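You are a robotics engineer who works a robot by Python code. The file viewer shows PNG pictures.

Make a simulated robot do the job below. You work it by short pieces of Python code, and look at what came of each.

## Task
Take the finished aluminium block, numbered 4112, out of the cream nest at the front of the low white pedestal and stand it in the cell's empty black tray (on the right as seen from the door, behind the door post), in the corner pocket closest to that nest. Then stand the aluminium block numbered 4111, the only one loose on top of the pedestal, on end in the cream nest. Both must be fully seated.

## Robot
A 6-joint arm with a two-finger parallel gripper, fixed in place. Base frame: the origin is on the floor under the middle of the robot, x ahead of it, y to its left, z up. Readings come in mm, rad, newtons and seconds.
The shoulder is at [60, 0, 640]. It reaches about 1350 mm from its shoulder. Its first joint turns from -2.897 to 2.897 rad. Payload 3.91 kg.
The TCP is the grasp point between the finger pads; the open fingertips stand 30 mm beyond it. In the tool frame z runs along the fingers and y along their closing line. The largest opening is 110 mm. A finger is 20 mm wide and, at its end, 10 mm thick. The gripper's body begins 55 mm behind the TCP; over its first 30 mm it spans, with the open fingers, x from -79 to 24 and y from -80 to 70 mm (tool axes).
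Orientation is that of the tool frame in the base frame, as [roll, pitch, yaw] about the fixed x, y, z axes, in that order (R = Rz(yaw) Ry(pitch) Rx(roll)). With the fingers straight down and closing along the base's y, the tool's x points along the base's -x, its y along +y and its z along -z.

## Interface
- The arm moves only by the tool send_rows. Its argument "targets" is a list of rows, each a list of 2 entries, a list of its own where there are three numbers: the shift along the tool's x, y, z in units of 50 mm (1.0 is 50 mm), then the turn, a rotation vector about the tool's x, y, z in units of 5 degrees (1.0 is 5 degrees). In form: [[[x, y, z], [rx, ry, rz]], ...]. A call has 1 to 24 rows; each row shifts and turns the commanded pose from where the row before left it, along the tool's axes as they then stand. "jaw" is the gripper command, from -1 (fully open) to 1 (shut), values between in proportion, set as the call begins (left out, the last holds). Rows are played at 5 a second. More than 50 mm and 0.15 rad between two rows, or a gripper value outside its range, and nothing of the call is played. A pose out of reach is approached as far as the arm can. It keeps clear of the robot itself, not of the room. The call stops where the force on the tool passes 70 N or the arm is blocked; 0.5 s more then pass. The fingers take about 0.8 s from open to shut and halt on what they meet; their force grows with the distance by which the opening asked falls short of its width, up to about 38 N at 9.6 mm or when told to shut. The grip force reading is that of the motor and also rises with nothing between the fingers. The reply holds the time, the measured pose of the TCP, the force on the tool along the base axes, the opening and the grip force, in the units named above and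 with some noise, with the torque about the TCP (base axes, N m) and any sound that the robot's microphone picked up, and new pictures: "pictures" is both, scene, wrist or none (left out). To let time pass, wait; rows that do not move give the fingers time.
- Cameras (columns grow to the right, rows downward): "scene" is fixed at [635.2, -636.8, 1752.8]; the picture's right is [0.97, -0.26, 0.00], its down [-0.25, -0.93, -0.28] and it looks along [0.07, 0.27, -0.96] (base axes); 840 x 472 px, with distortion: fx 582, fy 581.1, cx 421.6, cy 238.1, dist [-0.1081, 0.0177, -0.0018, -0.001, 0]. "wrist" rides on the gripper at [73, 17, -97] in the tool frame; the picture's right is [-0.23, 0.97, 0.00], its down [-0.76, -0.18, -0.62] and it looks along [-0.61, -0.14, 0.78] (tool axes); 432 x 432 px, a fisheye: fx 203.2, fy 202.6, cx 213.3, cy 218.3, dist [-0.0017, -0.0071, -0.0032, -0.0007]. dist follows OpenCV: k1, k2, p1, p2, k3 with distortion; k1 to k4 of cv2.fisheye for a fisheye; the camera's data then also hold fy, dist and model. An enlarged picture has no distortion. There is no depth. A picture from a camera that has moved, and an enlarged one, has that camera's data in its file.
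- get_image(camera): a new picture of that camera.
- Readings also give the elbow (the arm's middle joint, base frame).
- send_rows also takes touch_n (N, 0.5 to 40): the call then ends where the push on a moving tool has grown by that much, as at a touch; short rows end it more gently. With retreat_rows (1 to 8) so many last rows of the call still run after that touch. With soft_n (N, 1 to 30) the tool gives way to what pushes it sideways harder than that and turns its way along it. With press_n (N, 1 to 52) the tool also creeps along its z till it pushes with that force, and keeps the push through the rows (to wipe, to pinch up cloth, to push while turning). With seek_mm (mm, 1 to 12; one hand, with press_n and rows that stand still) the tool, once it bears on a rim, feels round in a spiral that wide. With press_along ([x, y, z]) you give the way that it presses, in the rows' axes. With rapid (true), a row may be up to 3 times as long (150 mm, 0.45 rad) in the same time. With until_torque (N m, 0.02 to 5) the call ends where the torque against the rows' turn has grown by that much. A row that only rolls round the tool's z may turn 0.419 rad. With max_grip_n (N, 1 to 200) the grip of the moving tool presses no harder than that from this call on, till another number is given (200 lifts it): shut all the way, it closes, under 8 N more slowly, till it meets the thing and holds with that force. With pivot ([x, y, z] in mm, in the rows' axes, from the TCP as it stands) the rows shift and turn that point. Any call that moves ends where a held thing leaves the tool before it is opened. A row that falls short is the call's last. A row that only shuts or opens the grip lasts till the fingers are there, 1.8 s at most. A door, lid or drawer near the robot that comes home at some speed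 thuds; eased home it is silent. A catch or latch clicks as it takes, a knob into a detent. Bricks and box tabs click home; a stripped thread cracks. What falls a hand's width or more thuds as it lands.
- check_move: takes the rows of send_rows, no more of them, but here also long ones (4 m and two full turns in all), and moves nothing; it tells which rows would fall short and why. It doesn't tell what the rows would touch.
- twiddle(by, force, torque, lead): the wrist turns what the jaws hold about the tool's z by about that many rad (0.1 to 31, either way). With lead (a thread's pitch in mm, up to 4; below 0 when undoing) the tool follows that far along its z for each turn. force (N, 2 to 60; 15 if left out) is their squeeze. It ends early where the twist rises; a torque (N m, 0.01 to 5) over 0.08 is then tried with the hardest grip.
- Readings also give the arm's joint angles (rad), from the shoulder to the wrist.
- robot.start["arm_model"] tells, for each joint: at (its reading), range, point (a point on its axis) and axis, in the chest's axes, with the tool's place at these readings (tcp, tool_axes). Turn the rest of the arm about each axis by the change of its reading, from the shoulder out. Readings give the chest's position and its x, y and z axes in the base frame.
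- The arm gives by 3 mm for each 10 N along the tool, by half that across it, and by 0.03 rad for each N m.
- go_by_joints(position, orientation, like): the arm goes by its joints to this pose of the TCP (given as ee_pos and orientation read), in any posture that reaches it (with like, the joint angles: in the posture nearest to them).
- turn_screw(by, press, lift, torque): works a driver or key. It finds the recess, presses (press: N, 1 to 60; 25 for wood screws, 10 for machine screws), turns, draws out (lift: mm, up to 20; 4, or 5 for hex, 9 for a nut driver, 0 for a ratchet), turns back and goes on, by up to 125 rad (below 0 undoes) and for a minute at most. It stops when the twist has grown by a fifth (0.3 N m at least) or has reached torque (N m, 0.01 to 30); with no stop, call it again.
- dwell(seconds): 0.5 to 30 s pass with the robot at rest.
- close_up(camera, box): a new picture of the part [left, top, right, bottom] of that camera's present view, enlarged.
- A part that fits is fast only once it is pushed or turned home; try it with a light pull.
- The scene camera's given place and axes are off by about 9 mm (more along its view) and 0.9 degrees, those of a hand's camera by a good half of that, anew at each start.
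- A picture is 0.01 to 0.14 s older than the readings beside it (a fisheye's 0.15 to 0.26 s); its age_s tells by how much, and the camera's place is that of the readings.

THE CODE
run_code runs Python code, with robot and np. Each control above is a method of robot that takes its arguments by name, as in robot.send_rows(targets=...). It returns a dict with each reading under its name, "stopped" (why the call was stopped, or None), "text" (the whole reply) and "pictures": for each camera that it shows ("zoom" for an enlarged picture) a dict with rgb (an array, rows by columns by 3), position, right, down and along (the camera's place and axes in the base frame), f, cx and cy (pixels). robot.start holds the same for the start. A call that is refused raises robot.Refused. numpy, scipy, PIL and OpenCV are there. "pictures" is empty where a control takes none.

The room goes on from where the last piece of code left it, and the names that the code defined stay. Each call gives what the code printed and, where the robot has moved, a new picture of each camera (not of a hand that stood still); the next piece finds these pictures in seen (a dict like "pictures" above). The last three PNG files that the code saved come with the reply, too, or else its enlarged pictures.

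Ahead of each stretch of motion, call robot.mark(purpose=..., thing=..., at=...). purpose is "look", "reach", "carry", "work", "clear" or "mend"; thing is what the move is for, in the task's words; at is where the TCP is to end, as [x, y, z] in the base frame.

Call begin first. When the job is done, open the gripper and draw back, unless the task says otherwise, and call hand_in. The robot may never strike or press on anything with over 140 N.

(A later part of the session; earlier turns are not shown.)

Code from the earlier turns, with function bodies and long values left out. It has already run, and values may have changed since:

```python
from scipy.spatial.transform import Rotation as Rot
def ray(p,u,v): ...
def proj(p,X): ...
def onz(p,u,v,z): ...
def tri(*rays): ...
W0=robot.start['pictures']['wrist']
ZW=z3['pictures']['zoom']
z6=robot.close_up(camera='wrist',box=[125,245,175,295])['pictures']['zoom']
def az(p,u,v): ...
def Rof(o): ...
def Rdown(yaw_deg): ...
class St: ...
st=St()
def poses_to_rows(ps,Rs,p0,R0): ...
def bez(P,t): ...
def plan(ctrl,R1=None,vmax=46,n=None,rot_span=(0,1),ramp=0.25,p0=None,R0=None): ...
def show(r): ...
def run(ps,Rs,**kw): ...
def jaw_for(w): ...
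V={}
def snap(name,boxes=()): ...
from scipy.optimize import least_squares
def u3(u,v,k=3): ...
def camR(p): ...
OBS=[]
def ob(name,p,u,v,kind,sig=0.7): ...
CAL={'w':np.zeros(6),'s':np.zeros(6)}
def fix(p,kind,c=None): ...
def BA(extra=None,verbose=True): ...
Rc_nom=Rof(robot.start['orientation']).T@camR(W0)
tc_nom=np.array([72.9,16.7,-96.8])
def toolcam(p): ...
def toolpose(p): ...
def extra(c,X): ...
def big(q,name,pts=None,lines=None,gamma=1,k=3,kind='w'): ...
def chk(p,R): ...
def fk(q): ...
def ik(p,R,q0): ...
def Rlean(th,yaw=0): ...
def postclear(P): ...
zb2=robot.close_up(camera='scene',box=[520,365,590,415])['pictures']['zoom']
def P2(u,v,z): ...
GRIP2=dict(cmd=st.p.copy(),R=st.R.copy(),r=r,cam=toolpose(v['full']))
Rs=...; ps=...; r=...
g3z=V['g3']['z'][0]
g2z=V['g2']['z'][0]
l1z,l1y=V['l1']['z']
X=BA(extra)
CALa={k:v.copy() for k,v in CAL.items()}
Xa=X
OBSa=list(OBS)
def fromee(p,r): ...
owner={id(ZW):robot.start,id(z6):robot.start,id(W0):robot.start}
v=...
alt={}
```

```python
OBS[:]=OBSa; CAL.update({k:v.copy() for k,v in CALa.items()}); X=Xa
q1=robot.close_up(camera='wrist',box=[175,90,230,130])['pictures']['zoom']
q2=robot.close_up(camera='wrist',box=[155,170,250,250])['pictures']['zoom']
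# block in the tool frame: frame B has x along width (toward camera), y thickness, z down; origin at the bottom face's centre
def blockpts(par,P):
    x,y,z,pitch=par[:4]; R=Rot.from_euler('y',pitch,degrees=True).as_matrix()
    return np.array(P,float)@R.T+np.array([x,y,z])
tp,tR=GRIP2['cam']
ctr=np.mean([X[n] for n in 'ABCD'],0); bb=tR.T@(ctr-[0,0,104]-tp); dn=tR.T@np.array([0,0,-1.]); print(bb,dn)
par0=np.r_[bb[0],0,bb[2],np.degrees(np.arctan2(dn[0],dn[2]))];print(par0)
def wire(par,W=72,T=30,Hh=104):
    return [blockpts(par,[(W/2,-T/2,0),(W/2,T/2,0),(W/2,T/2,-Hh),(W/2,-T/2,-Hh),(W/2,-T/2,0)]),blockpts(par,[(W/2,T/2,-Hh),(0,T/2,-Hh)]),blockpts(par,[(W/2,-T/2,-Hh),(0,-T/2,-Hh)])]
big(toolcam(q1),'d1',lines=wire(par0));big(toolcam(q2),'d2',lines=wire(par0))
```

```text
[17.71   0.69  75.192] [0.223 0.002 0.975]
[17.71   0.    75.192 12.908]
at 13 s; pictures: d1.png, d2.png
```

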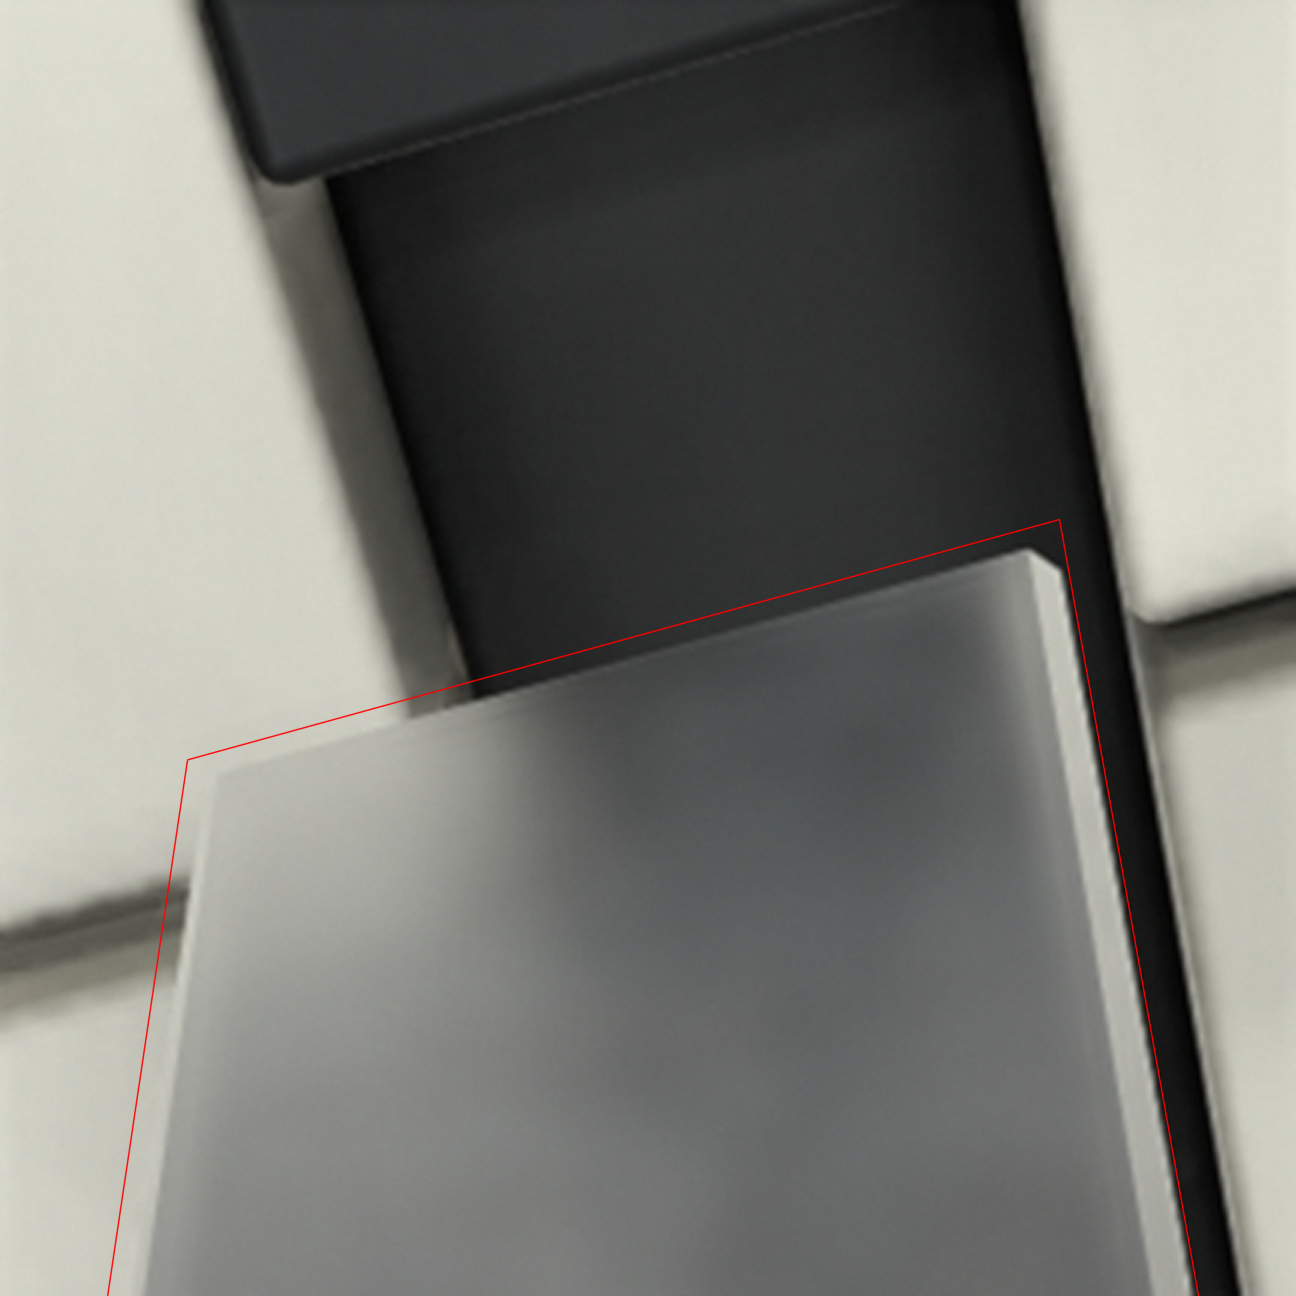

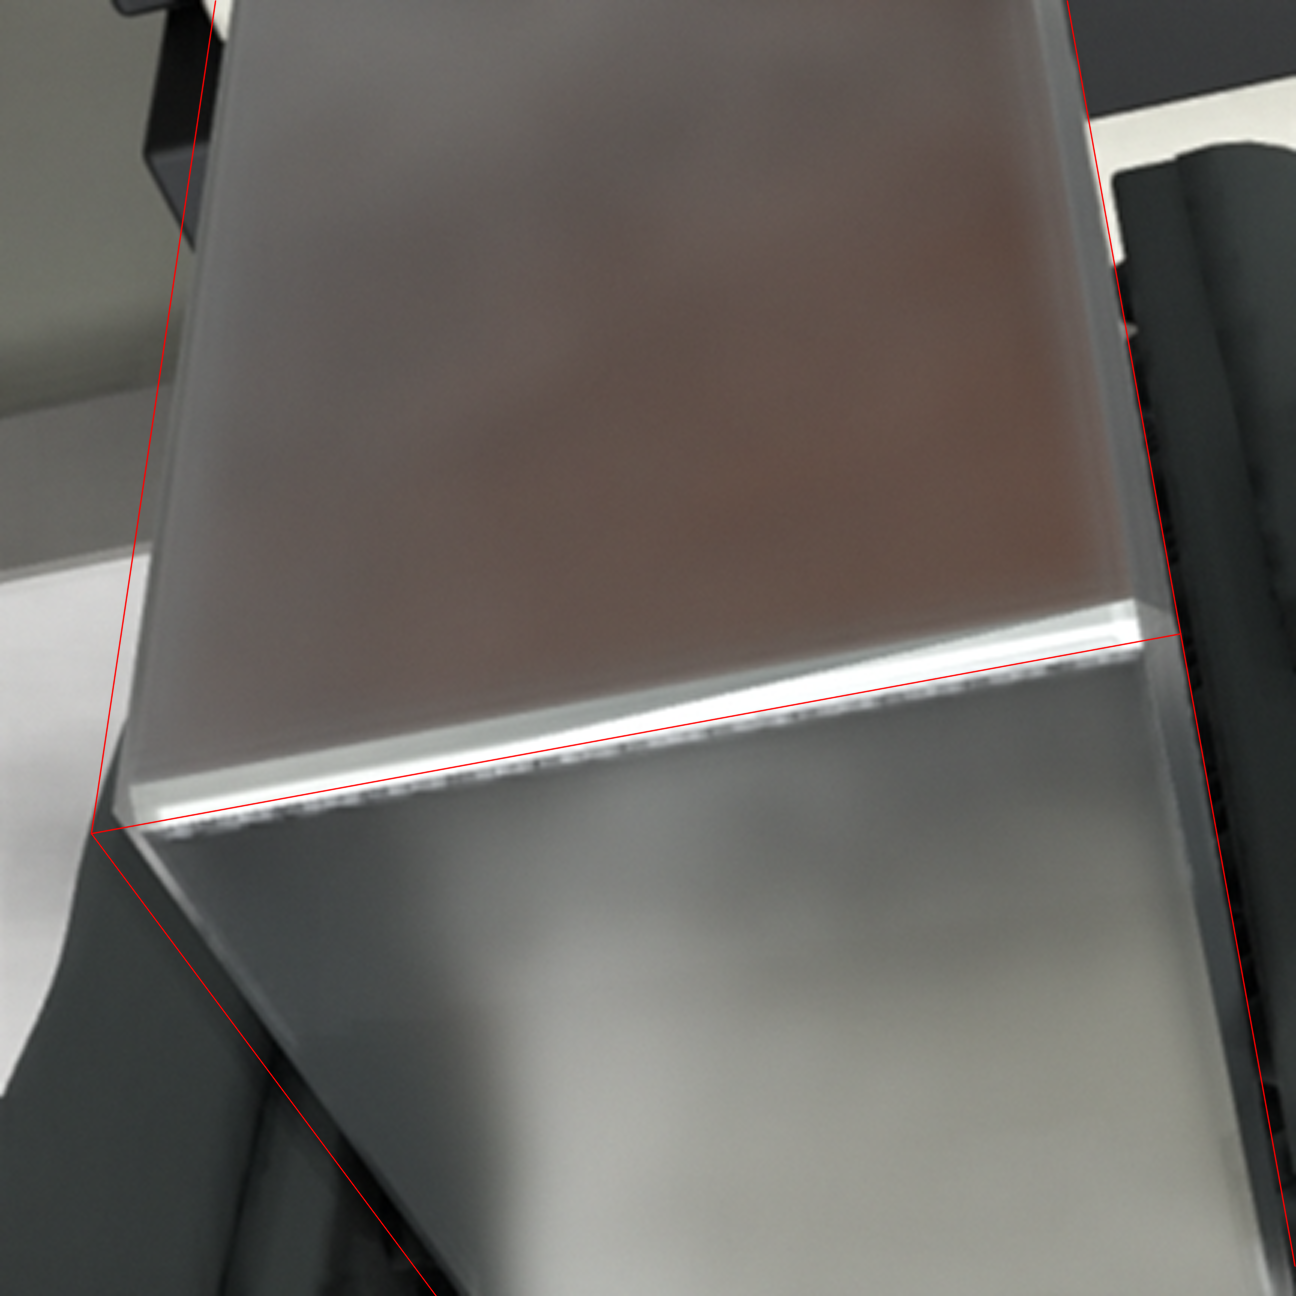

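```python
def fitblock(obs,par0,W=71.6,T=30,Hh=104,ch=1.0):
    P=[(W/2,-T/2+ch,-ch),(W/2,T/2-ch,-ch),(W/2,-T/2+ch,-Hh+ch),(W/2,T/2-ch,-Hh+ch)]
    def f(x):
        Q=blockpts(x,P); return np.concatenate([proj(fix(toolcam(p),'w'),Qi)[0]-u3(*uv) for (p,uv),Qi in zip(obs,Q)]+[(x-par0)/np.array([1,1,1,.5])])
    s_=least_squares(f,par0);return s_.x,s_.fun
par,e=fitblock([(q1,(218,775)),(q1,(1028,548)),(q2,(133,786)),(q2,(1133,599))],par0);print(par,e)
zq=fix(zb2,'s'); zt=X['ts'][2]
cs=[onz(zq,*u3(*q,2),zt) for q in [(315,410),(440,800),(1192,152),(1332,555),(430,373),(1077,185),(562,785),(1213,591)]]
PK=np.array([np.mean([c[0] for c in cs[:4]]),np.mean([c[1] for c in cs[4:]]),zt]);print(PK)
Rc=Rlean(13,0.2)
tgt=PK+[0,0,28]-Rc@par[:3];print(tgt)
ps,Rs=plan([(655,12,900),(720,-200,1080),(805,-590,1050),tgt+[0,0,25],tgt],Rc,vmax=48,ramp=0.2)
q=st.last['joint angles']
for p,R in zip(ps,Rs):
    q,e=ik(p,R,q);print(p.round(0),q.round(2),round(e,1),round(postclear(fk(q)[0])))
print(len(ps),robot.check_move(targets=poses_to_rows(ps,Rs,st.p,st.R)[:24])['text'])
```

```text
[17.52  -0.085 75.801 12.76 ] [-0.105 -0.72   0.784  0.517 -0.118 -0.158 -0.434  0.312 -0.19  -0.085  0.609 -0.296]
[ 822.158 -674.696  881.646]
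[ 822.178 -674.61   987.445]
[653.  14. 593.] [-0.02  0.24  0.    2.27 -0.01  0.41  0.03] 0.0 509
[653.  13. 615.] [-0.02  0.2   0.    2.26 -0.01  0.45  0.03] 0.0 509
[654.  10. 649.] [-0.02  0.16  0.    2.23 -0.01  0.52  0.02] 0.0 506
[656.   3. 691.] [-0.    0.11  0.    2.19  0.    0.61  0.  ] 0.0 501
[660. -10. 736.] [ 0.02  0.07  0.    2.14  0.01  0.7  -0.03] 0.0 493
[665. -28. 779.] [ 0.05  0.04  0.    2.09  0.02  0.79 -0.06] 0.0 480
[672. -50. 819.] [ 0.09  0.02  0.    2.03  0.03  0.87 -0.11] 0.0 464
[679. -78. 857.] [ 0.14  0.02  0.    1.96  0.04  0.94 -0.16] 0.0 444
[ 688. -110.  890.] [ 0.19  0.02  0.    1.89  0.05  1.   -0.21] 0.0 420
[ 697. -145.  919.] [ 0.24  0.04  0.    1.82  0.06  1.06 -0.27] 0.0 394
[ 707. -183.  945.] [ 0.3   0.07  0.    1.74  0.07  1.12 -0.33] 0.0 367
[ 717. -224.  966.] [ 0.35  0.1   0.    1.66  0.09  1.17 -0.38] 0.0 338
[ 728. -266.  984.] [ 0.4   0.14  0.    1.58  0.1   1.21 -0.43] 0.0 309
[ 739. -309.  999.] [ 0.46  0.19  0.    1.5   0.11  1.26 -0.48] 0.0 281
[ 749. -353. 1010.] [ 0.5   0.24  0.    1.41  0.11  1.3  -0.53] 0.0 254
[ 760. -398. 1018.] [ 0.55  0.3   0.    1.31  0.12  1.34 -0.57] 0.0 228
[ 771. -444. 1024.] [ 0.59  0.36  0.    1.21  0.13  1.38 -0.61] 0.0 204
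[ 781. -489. 1027.] [ 0.63  0.43  0.    1.1   0.13  1.43 -0.64] 0.0 181
[ 792. -535. 1026.] [ 0.66  0.51  0.    0.98  0.14  1.47 -0.67] 0.0 159
[ 802. -581. 1023.] [ 0.7   0.59  0.    0.85  0.15  1.53 -0.69] 0.0 139
[ 811. -622. 1016.] [ 0.72  0.68  0.    0.7   0.15  1.59 -0.71] 0.0 122
[ 818. -654. 1006.] [ 0.74  0.77  0.    0.57  0.15  1.64 -0.72] 0.0 110
[ 822. -672.  994.] [ 0.75  0.82  0.    0.5   0.16  1.66 -0.73] 0.0 103
[ 822. -675.  987.] [ 0.76  0.82  0.    0.52  0.16  1.64 -0.74] 0.0 102
24 every row is in reach
at 13 s; pictures: scene, wrist
```

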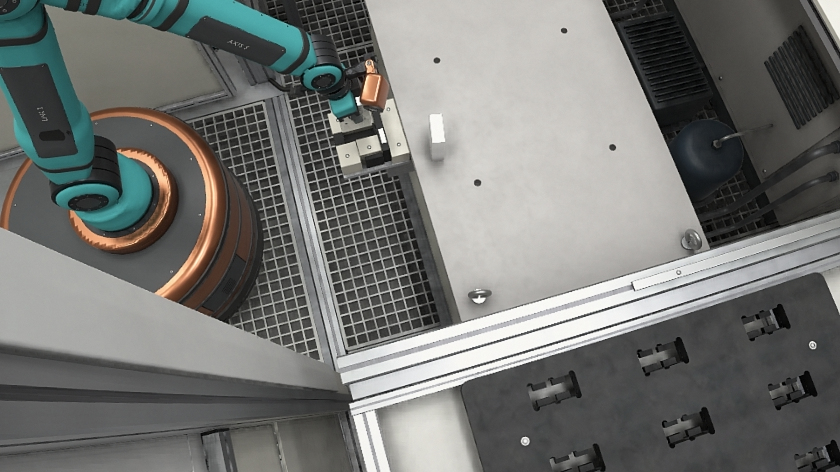

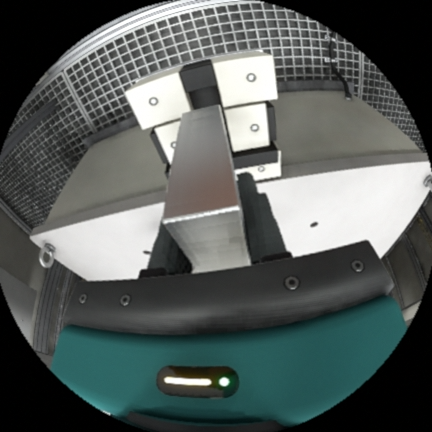

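```python
robot.mark(purpose='carry',thing='aluminium block 4112',at=[808,-600,1012])
ps,Rs=plan([(655,12,880),(710,-170,1050),(785,-490,1035),(808,-600,1012)],Rc,vmax=48,ramp=0.2)
print(len(ps),np.array(ps)[-8:].round(0))
r=run(ps,Rs)
v=snap('t1')
print(toolpose(v['full'])[0], Rot.from_matrix(toolpose(v['full'])[1]).as_euler('xyz',degrees=True))
print(proj(fix(v['full'],'w'),[PK,X['ts']]))
```

```text
22 [[ 751. -353. 1013.]
 [ 762. -399. 1019.]
 [ 773. -444. 1023.]
 [ 783. -490. 1023.]
 [ 793. -533. 1021.]
 [ 801. -569. 1017.]
 [ 806. -592. 1014.]
 [ 808. -600. 1012.]]
{'time': 18.4, 'ee_pos': [808.3, -601.6, 1012.1], 'orientation': [-3.14, 0.228, -3.139], 'force': [-0.1, 0.2, -5.7], 'ft_torque': [-0.02, -0.01, 0.02], 'grip_width': 29.9, 'grip_force': 37.6, 'joint angles': [0.71, 0.621, 0.0, 0.806, 0.148, 1.534, -0.705], 'stopped': None}
[ 806.815 -603.369 1012.981] [-179.957   13.055 -179.875]
[[152.946 148.152]
 [ 89.49  121.184]]
at 18 s; pictures: scene, wrist
```

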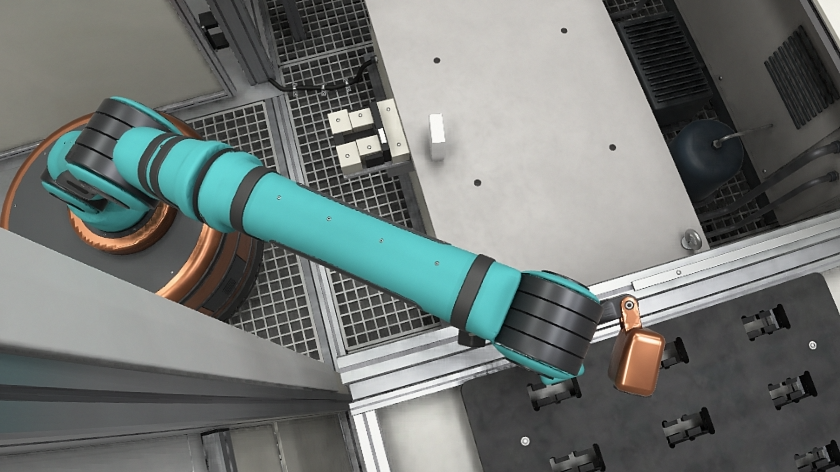

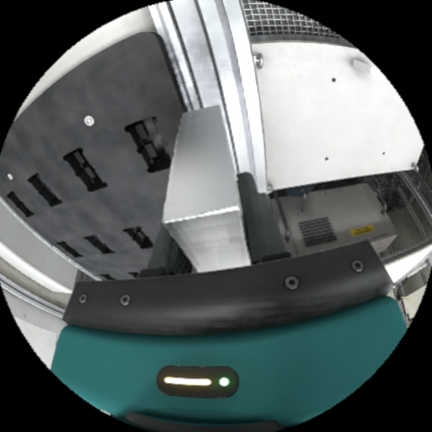

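```python
v=snap('t1',[[110,100,190,180],[70,100,110,140]])
def rect(c,W,T,z=None):
    z=c[2] if z is None else z
    return np.array([(c[0]+a*W/2,c[1]+b*T/2,z) for a,b in [(-1,-1),(1,-1),(1,1),(-1,1),(-1,-1)]])
big(v['z'][0],'e0',lines=[rect(PK,74.4,32.7)],gamma=0.6);big(v['z'][1],'e1',pts=[X['ts']])
zn2=robot.close_up(camera='scene',box=[325,95,415,180])['pictures']['zoom'];big(zn2,'e2',gamma=0.6,k=2,kind='s')
```

```text
at 18 s; pictures: e0.png, e1.png, e2.png
```

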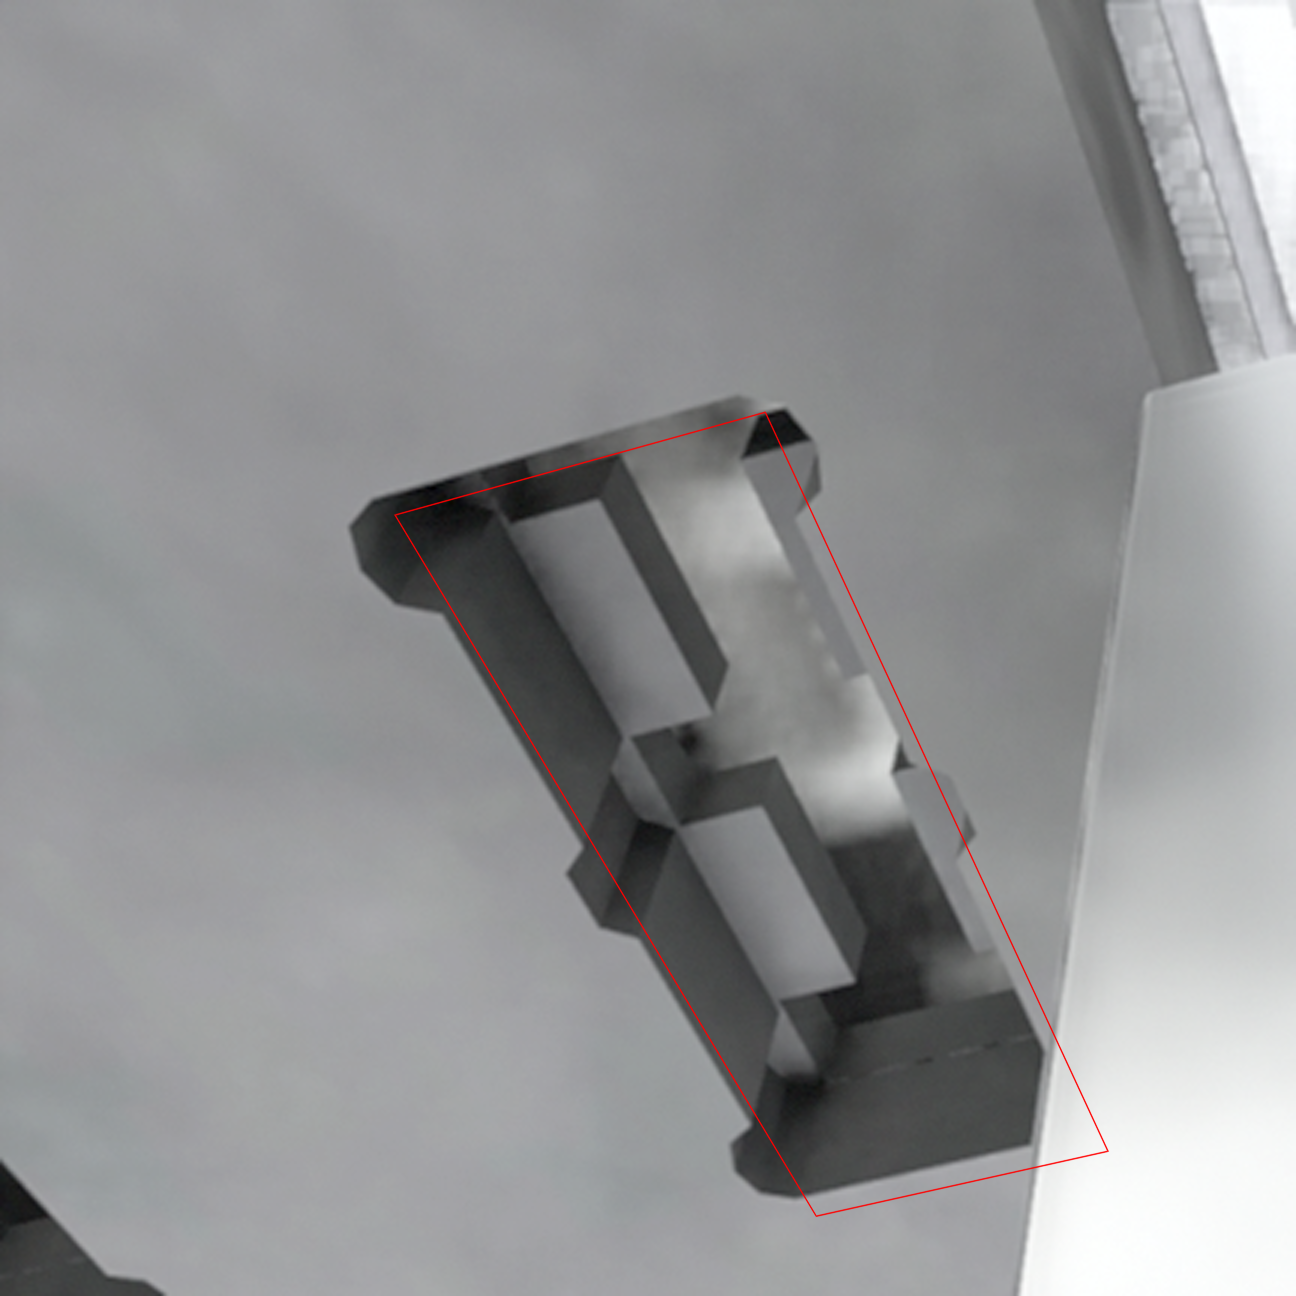

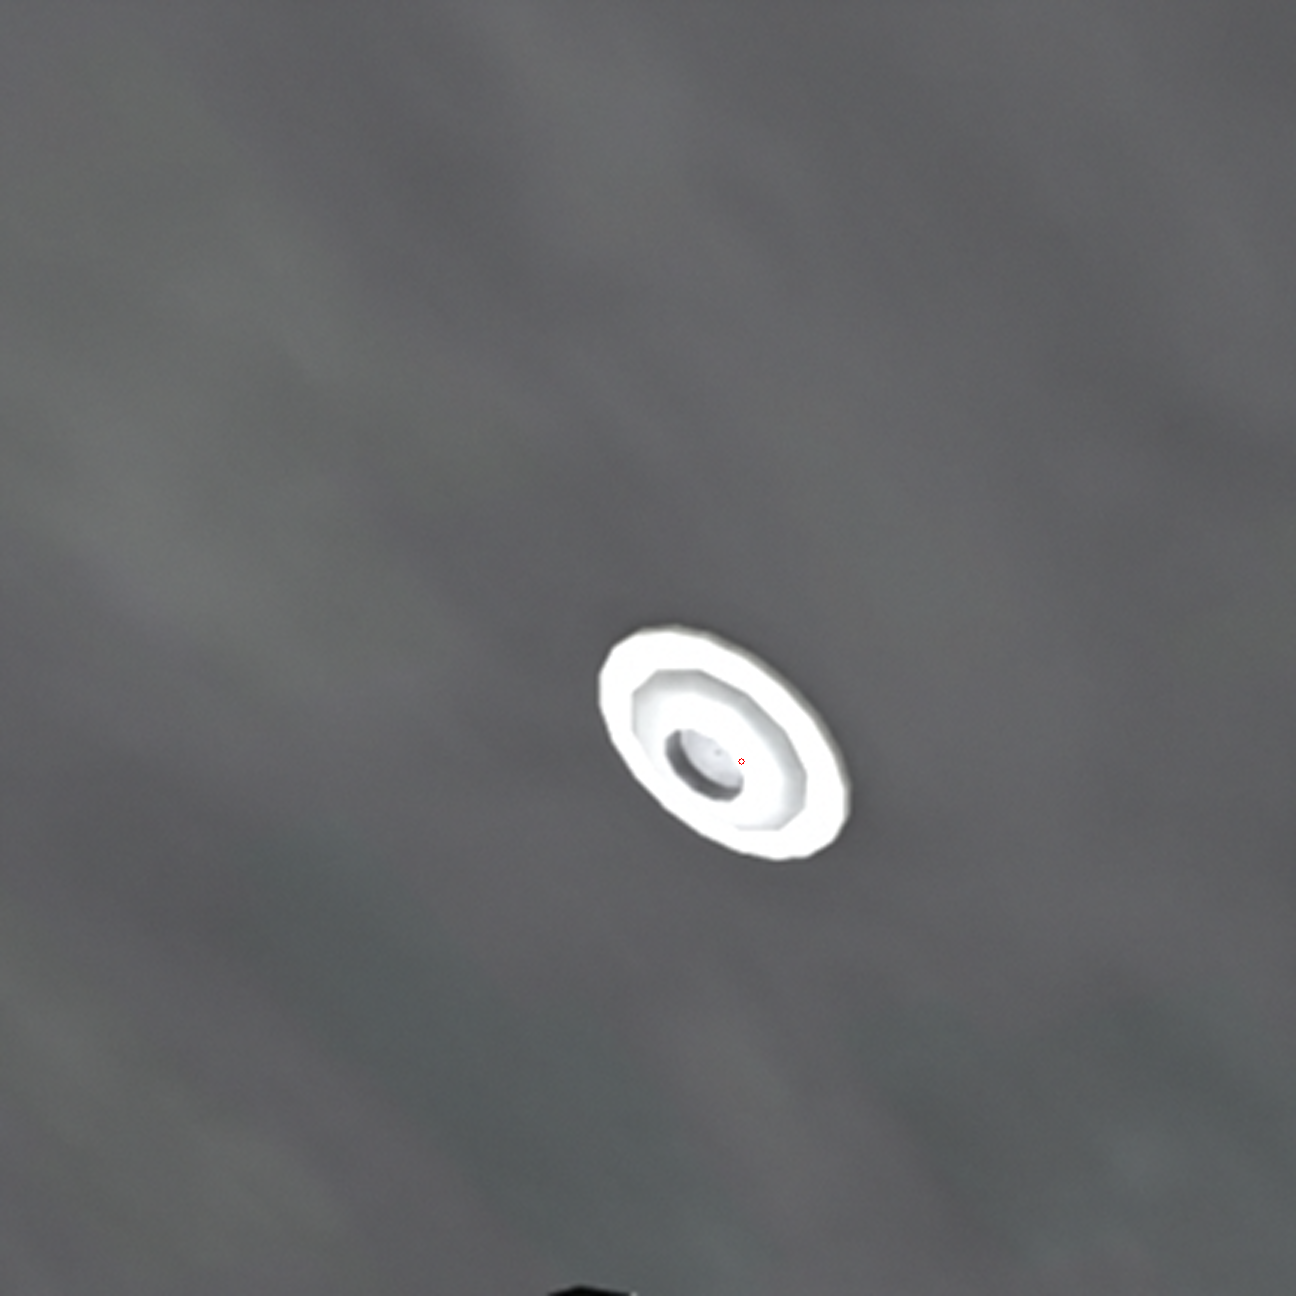

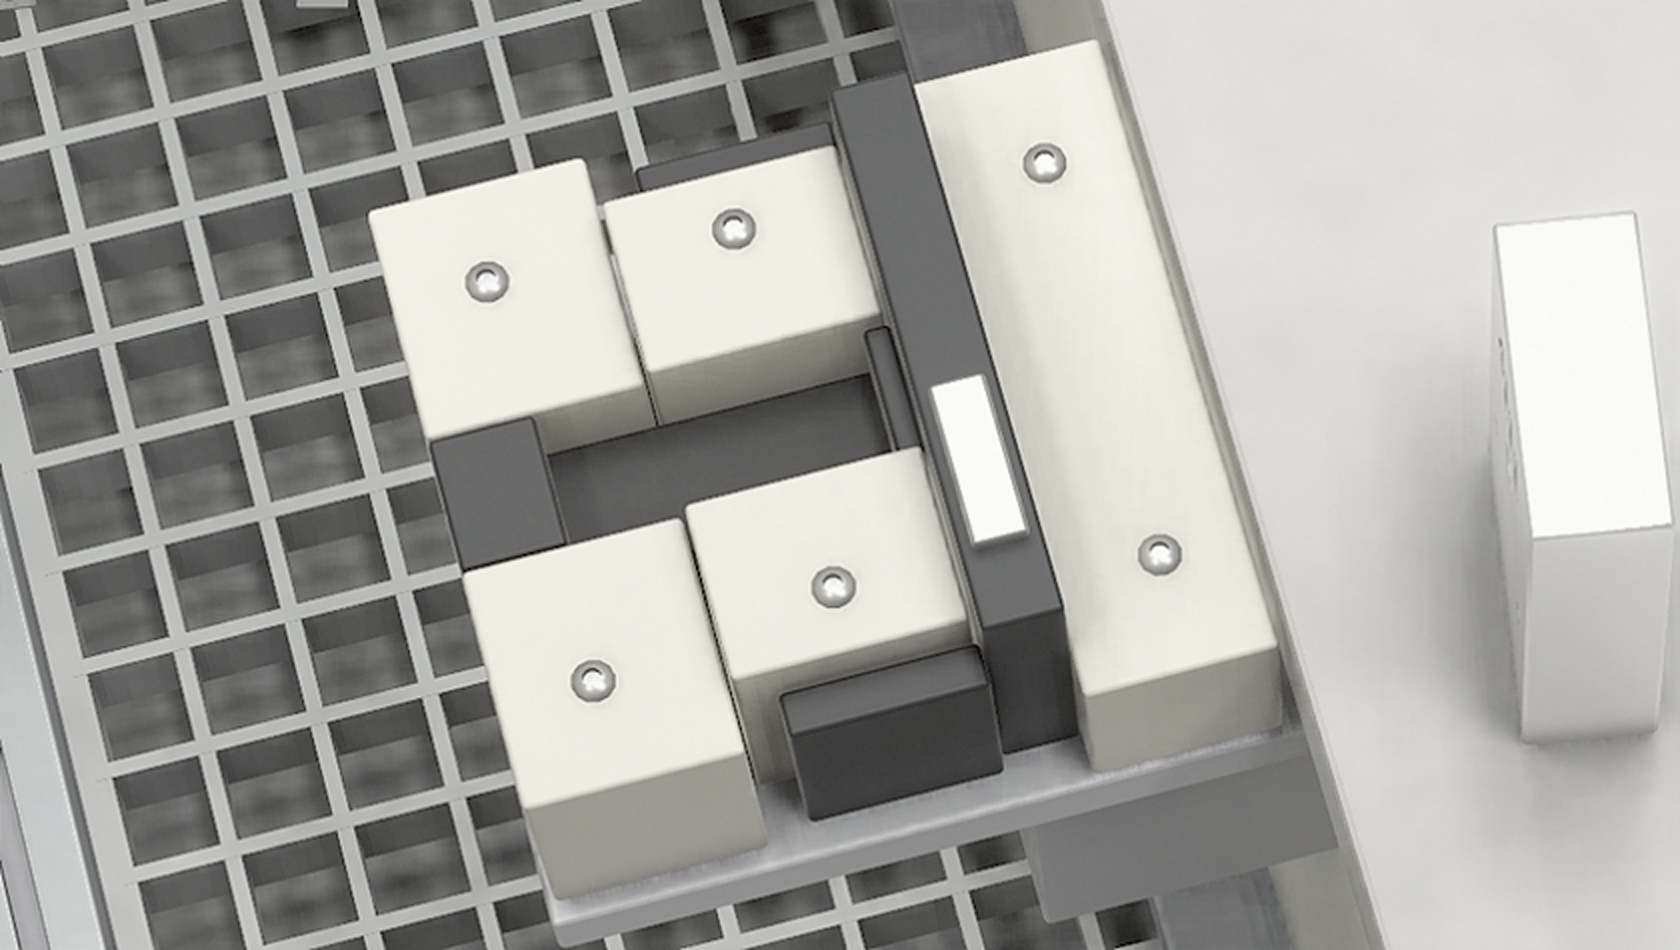

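```python
e0,e1=V['t1']['z']
PV={'p1':((562,785),(444,612)),'p2':((557,833),(398,604)),'p3':((522,859),(360,569)),'p4':((476,855),(349,527)),'p5':((444,820),(372,499)),
'p6':((832,706),(583,848)),'p7':((868,736),(566,874)),'p8':((938,715),(601,926)),'p9':((947,670),(640,938)),
'p10':((1213,591),(751,1125)),'p11':((1248,626),(731,1146)),'p12':((1293,630),(735,1173)),'p13':((1327,604),(762,1193)),
'p14':((430,373),(797,517)),'p15':((401,340),(820,486)),'p16':((354,336),(817,443)),'p17':((319,362),(786,409)),'p18':((313,408),(738,395)),
'p19':((697,294),(914,765)),'p20':((707,253),(950,776)),'p21':((777,232),(976,832)),'p22':((810,261),(958,862))}
for n,(a,b) in PV.items(): ob(n,zb2,*u3(*a,2),'s',1.5); ob(n,e0,*u3(*b),'w',1.5)
ob('ts',e1,*u3(723,745),'w',2)
ob('s6',zn2,*u3(734,228,2),'s',1.0)
extra0=extra
def extra(c,X):
    zz=np.array([X[n][2] for n in PV]); return list(extra0(c,X))+list((zz-zz.mean())/0.3)
X=BA(extra)
zt=np.mean([X[n][2] for n in PV]); zq=fix(zb2,'s')
cs=[onz(zq,*u3(*q,2),zt) for q in [(315,410),(440,800),(1192,152),(1332,555),(430,373),(1077,185),(562,785),(1213,591)]]
print(np.array(cs))
PK=np.array([np.mean([c[0] for c in cs[:4]]),np.mean([c[1] for c in cs[4:]]),zt]);print(PK)
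w=fix(e0,'w'); cw=[onz(w,*u3(*q),zt) for q in [(372,499),(738,395),(797,1198),(1030,1145),(444,612),(751,1125),(797,517),(1043,1050)]];print(np.array(cw))
for a,b in [(4,5),(6,7)]:
    print(np.degrees(np.arctan2(*(cs[b]-cs[a])[[1,0]])),np.degrees(np.arctan2(*(cw[b]-cw[a])[[1,0]])))
big(e0,'e0',lines=[rect(PK,74.4,32.7)],gamma=0.6)
```

```text
w [-1.076 -2.771  7.169] [-0.409 -0.355 -0.007]
s [-2.714  8.167  8.068] [-0.192  0.122  0.567]
rms 0.8283302147690732 big [('s1', 'w', array([2.2, 0.3])), ('A', 'w', array([ 1.2, -2.9])), ('D', 'w', array([-2.1, -0.4])), ('s1', 'w', array([-3.6, -0.1])), ('k4', 'w', array([-2.3, -0.4])), ('c1', 'w', array([-2.1, -0.8])), ('s1', 'w', array([4.2, 1.4])), ('s3', 'w', array([-0.3,  2.4])), ('k4', 'w', array([3. , 1.4])), ('c1', 'w', array([ 3.8, -0.1]))]
s1 [613.57  -35.992 453.244]
s2 [669.208 -31.4   458.901]
s3 [613.398  63.12  453.549]
s6 [668.936  58.366 458.779]
s4 [740.963  63.456 444.312]
s5 [741.045 -36.451 444.209]
D [617.748  -0.521 537.023]
A [617.512  28.256 536.836]
B [688.436  27.991 536.987]
C [688.337  -0.861 537.008]
e [ 805.412 -103.628  552.88 ]
f [817.469 -33.797 552.833]
g [846.565 -38.484 552.879]
h [ 834.273 -108.882  552.923]
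eb [ 805.702 -102.842  448.986]
ts [ 758.703 -731.807  880.629]
ph1 [ 895.25  -186.498  448.993]
ph2 [1245.025 -185.579  449.004]
ph3 [896.513 163.392 449.025]
k3 [615.162  29.085 453.833]
k4 [615.169  -1.656 453.52 ]
c1 [641.971 -61.07  451.098]
c3 [640.817  87.557 452.614]
c3i [640.408  30.573 453.855]
m1 [695.692  30.2   457.946]
m2 [641.933  72.358 459.168]
p1 [ 793.823 -693.143  878.851]
p2 [ 792.267 -696.486  878.848]
p3 [ 788.924 -697.649  878.872]
p4 [ 785.566 -696.385  878.889]
p5 [ 784.    -693.193  878.9  ]
p6 [ 816.388 -693.266  878.889]
p7 [ 818.38  -696.196  878.886]
p8 [ 824.246 -696.147  878.846]
p9 [ 826.121 -693.106  878.883]
p10 [ 848.519 -693.128  878.906]
p11 [ 850.307 -696.396  878.909]
p12 [ 853.633 -697.656  878.904]
p13 [ 856.922 -696.469  878.861]
p14 [ 793.874 -660.369  878.901]
p15 [ 792.324 -657.35   878.884]
p16 [ 788.918 -656.026  878.912]
p17 [ 785.696 -657.184  878.939]
p18 [ 784.004 -660.44   878.914]
p19 [ 816.466 -660.314  878.9  ]
p20 [ 818.271 -657.529  878.909]
p21 [ 824.175 -657.501  878.887]
p22 [ 826.11  -660.332  878.94 ]
[[ 784.088 -660.603  878.892]
 [ 784.119 -691.678  878.892]
 [ 858.524 -660.496  878.892]
 [ 858.621 -693.04   878.892]
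 [ 793.872 -660.356  878.892]
 [ 848.729 -660.449  878.892]
 [ 793.799 -693.197  878.892]
 [ 848.541 -693.097  878.892]]
[ 821.338 -676.775  878.892]
[[ 784.115 -693.208  878.892]
 [ 784.065 -660.536  878.892]
 [ 858.269 -693.098  878.892]
 [ 858.244 -666.701  878.892]
 [ 793.795 -692.926  878.892]
 [ 848.498 -693.271  878.892]
 [ 793.893 -660.415  878.892]
 [ 847.703 -660.891  878.892]]
-0.09752954870574576 -0.36075086357461483
0.10479275559070259 -0.5061295077063416
at 18 s; pictures: e0.png
```

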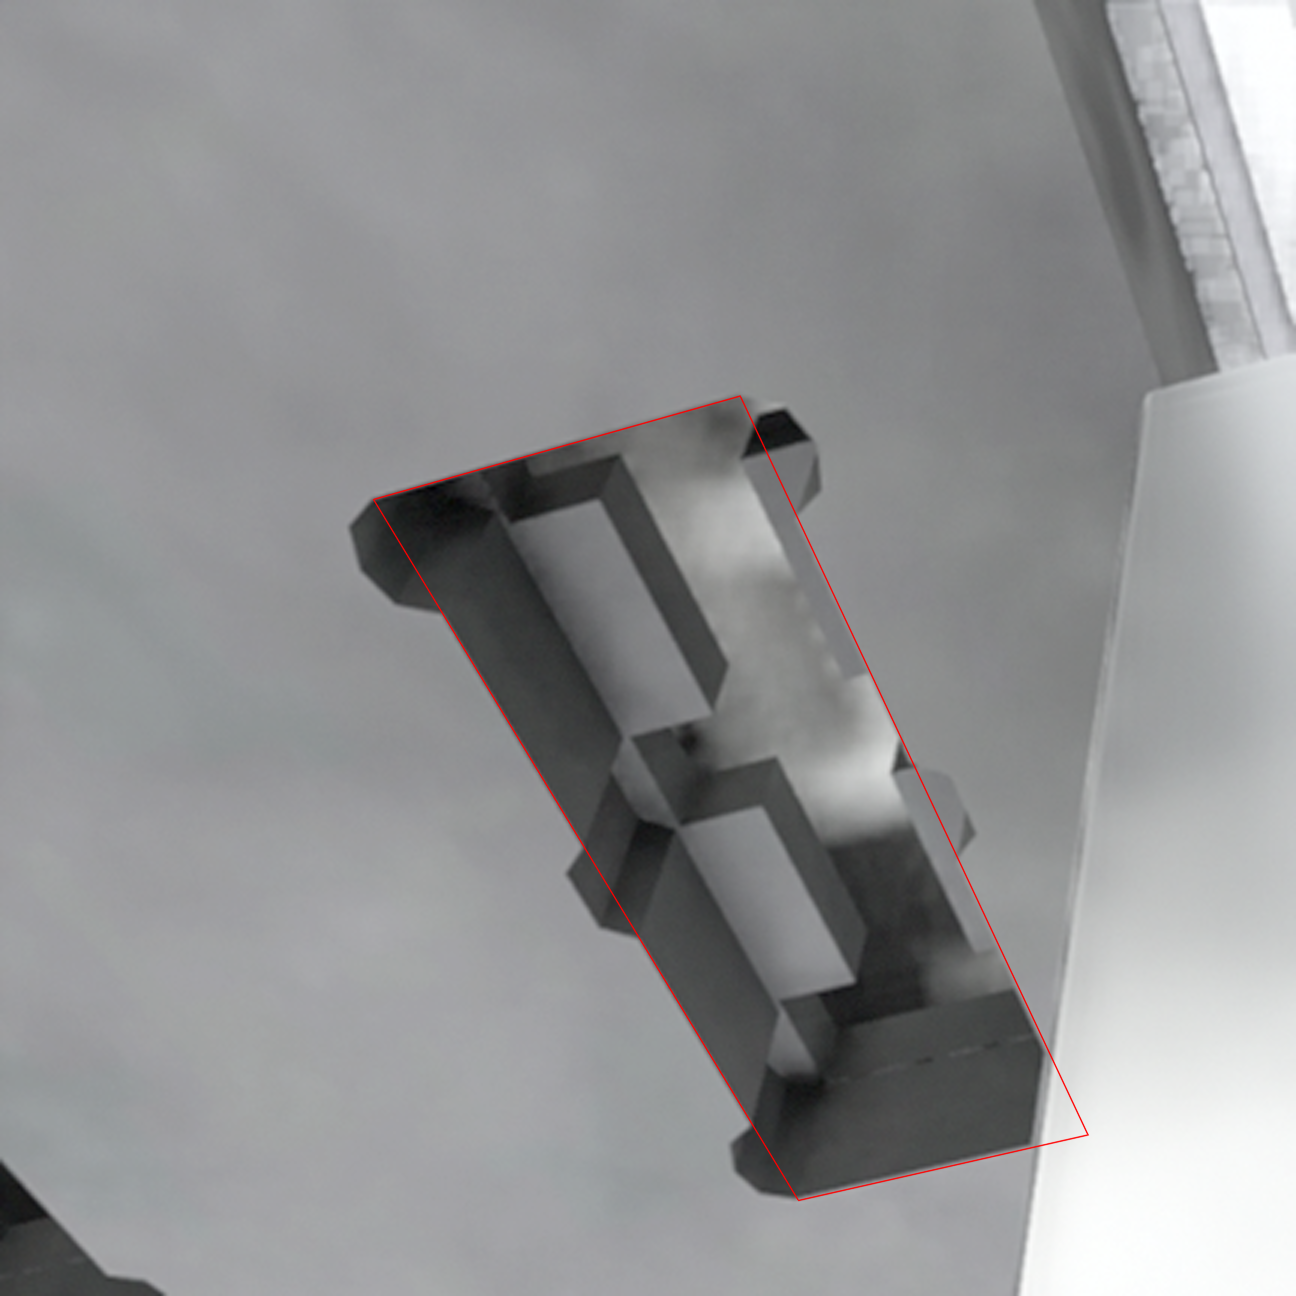

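```python
BO1=[(q1,(218,775)),(q1,(1028,548)),(q2,(133,786)),(q2,(1133,599))]
par,e=fitblock(BO1,par0);print(par,e)
PK=np.array([821.2,-676.8,878.9])
def blockworld(p,par):
    tp,tR=toolpose(p); return tp+tR@par[:3], tR@Rot.from_euler('y',par[3],degrees=True).as_matrix()
bp,bR=blockworld(V['t1']['full'],par);print(bp,Rot.from_matrix(bR@Rdown(0).T).as_rotvec(degrees=True))
R1=Rlean(12.85,0.1)
tgt=st.p+(PK+[0,0,10]-bp)+(st.R-R1)@par[:3];print(tgt)
robot.mark(purpose='carry',thing='aluminium block 4112',at=tgt.tolist())
ps,Rs=plan([(817,-655,1003),tgt+[0,0,22],tgt],R1,vmax=22,ramp=0.45);print(np.array(ps))
r=run(ps,Rs)
v=snap('t2',[[165,80,245,160],[155,170,250,250]])
bp,bR=blockworld(v['full'],par);print(bp-PK,Rot.from_matrix(bR@Rdown(0).T).as_rotvec(degrees=True))
tp,tR=toolpose(v['full'])
big(v['z'][0],'f0',lines=[rect(PK,74.3,32.8)]+[L@tR.T+tp for L in wire(par,71.6)],gamma=0.6)
```

```text
[17.484 -0.005 75.831 12.78 ] [-0.626 -0.211  0.233  0.312  0.071  0.139  0.229 -0.199 -0.226 -0.005  0.639 -0.256]
[ 806.912 -603.431  935.161] [-0.041 -0.275  0.116]
[ 822.491 -673.369  965.739]
[[ 808.797 -604.829 1011.177]
 [ 811.052 -618.061 1008.531]
 [ 814.345 -636.168 1003.577]
 [ 817.965 -654.261  995.655]
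 [ 821.137 -668.219  983.294]
 [ 822.395 -673.036  970.686]
 [ 822.491 -673.369  965.739]]
{'time': 20.4, 'ee_pos': [823.5, -673.5, 966.1], 'orientation': [-3.138, 0.228, -3.139], 'force': [0.5, -1.2, -5.6], 'ft_torque': [0.0, 0.0, 0.01], 'grip_width': 29.9, 'grip_force': 37.9, 'joint angles': [0.756, 0.766, 0.0, 0.634, 0.155, 1.567, -0.744], 'stopped': None}
[1.026 1.581 9.299] [-0.088 -0.167  0.139]
at 20 s; pictures: scene, wrist, f0.png
```

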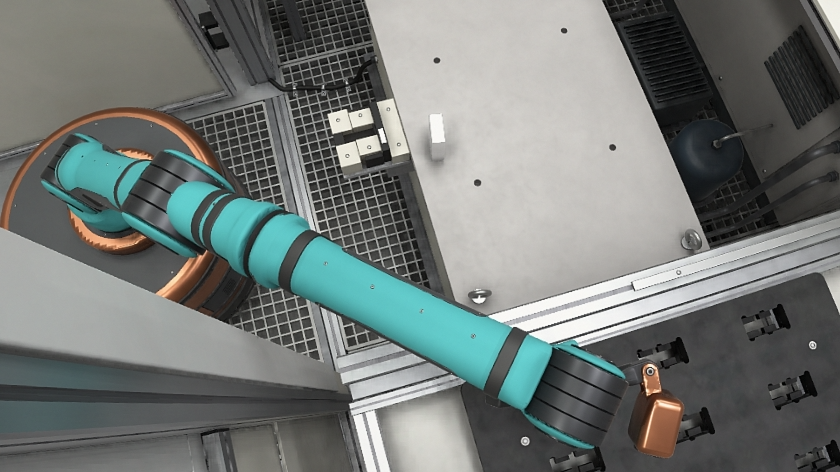

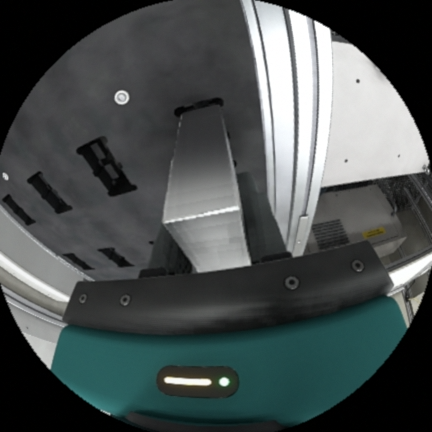

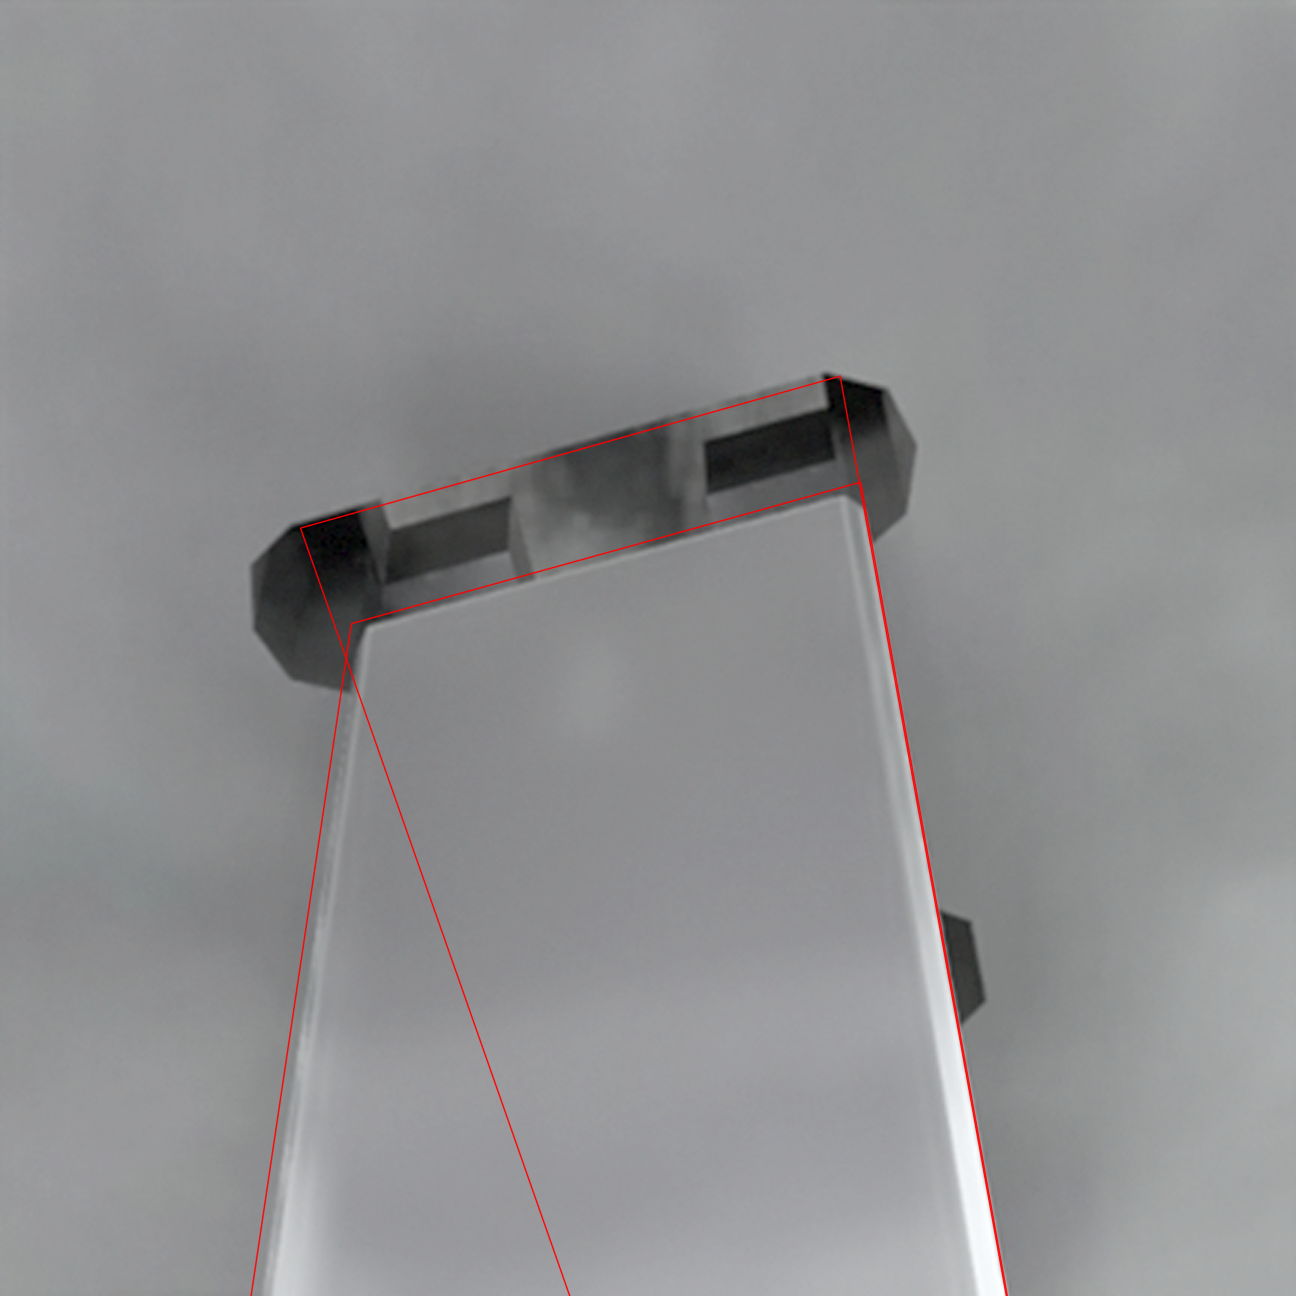

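```python
def shiftfit(items,X):
    def f(d): return np.concatenate([proj(fix(p,'w'),X[n]+d)[0]-u3(*uv) for p,n,uv in items])
    s_=least_squares(f,np.zeros(3));return s_.x,np.sqrt(np.mean(s_.fun**2))
f0=V['t2']['z'][0]
it=[(f0,n,uv) for n,uv in dict(p2=(292,680),p3=(254,628),p4=(251,566),p5=(290,525),p18=(827,373),p17=(887,390),p16=(917,446),p15=(909,511),p20=(972,922),p21=(985,999)).items()]
d,e=shiftfit(it,X);print(d,e)
off=bp-(PK+d);print('block minus pocket',off)
```

```text
[ 0.052 -0.634 -1.04 ] 0.3962284298218792
block minus pocket [ 0.974  2.214 10.339]
at 20 s; pictures: none, as the robot has not moved
```

```python
tgt=st.p+np.array([-1.0,-2.2,-7.0])
robot.mark(purpose='carry',thing='aluminium block 4112',at=tgt.tolist())
ps,Rs=plan([tgt+[0,0,3],tgt],None,n=3,ramp=0.4)
r=run(ps,Rs)
v=snap('t3',[[165,80,245,160]])
bp,bR=blockworld(v['full'],par);print(bp-PK-d,Rot.from_matrix(bR@Rdown(0).T).as_rotvec(degrees=True))
tp,tR=toolpose(v['full'])
big(v['z'][0],'f0',lines=[rect(PK+d,74.3,32.8)]+[L@tR.T+tp for L in wire(par,71.6)],gamma=0.6)
```

```text
{'time': 22.3, 'ee_pos': [819.8, -673.6, 960.9], 'orientation': [-3.14, 0.228, -3.139], 'force': [-0.9, -0.7, -5.9], 'ft_torque': [-0.04, -0.02, 0.01], 'grip_width': 29.9, 'grip_force': 37.9, 'joint angles': [0.757, 0.757, 0.0, 0.66, 0.157, 1.552, -0.749], 'stopped': None}
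[-1.666  1.759  4.95 ] [-0.058 -0.302  0.117]
at 22 s; pictures: scene, wrist, f0.png
```

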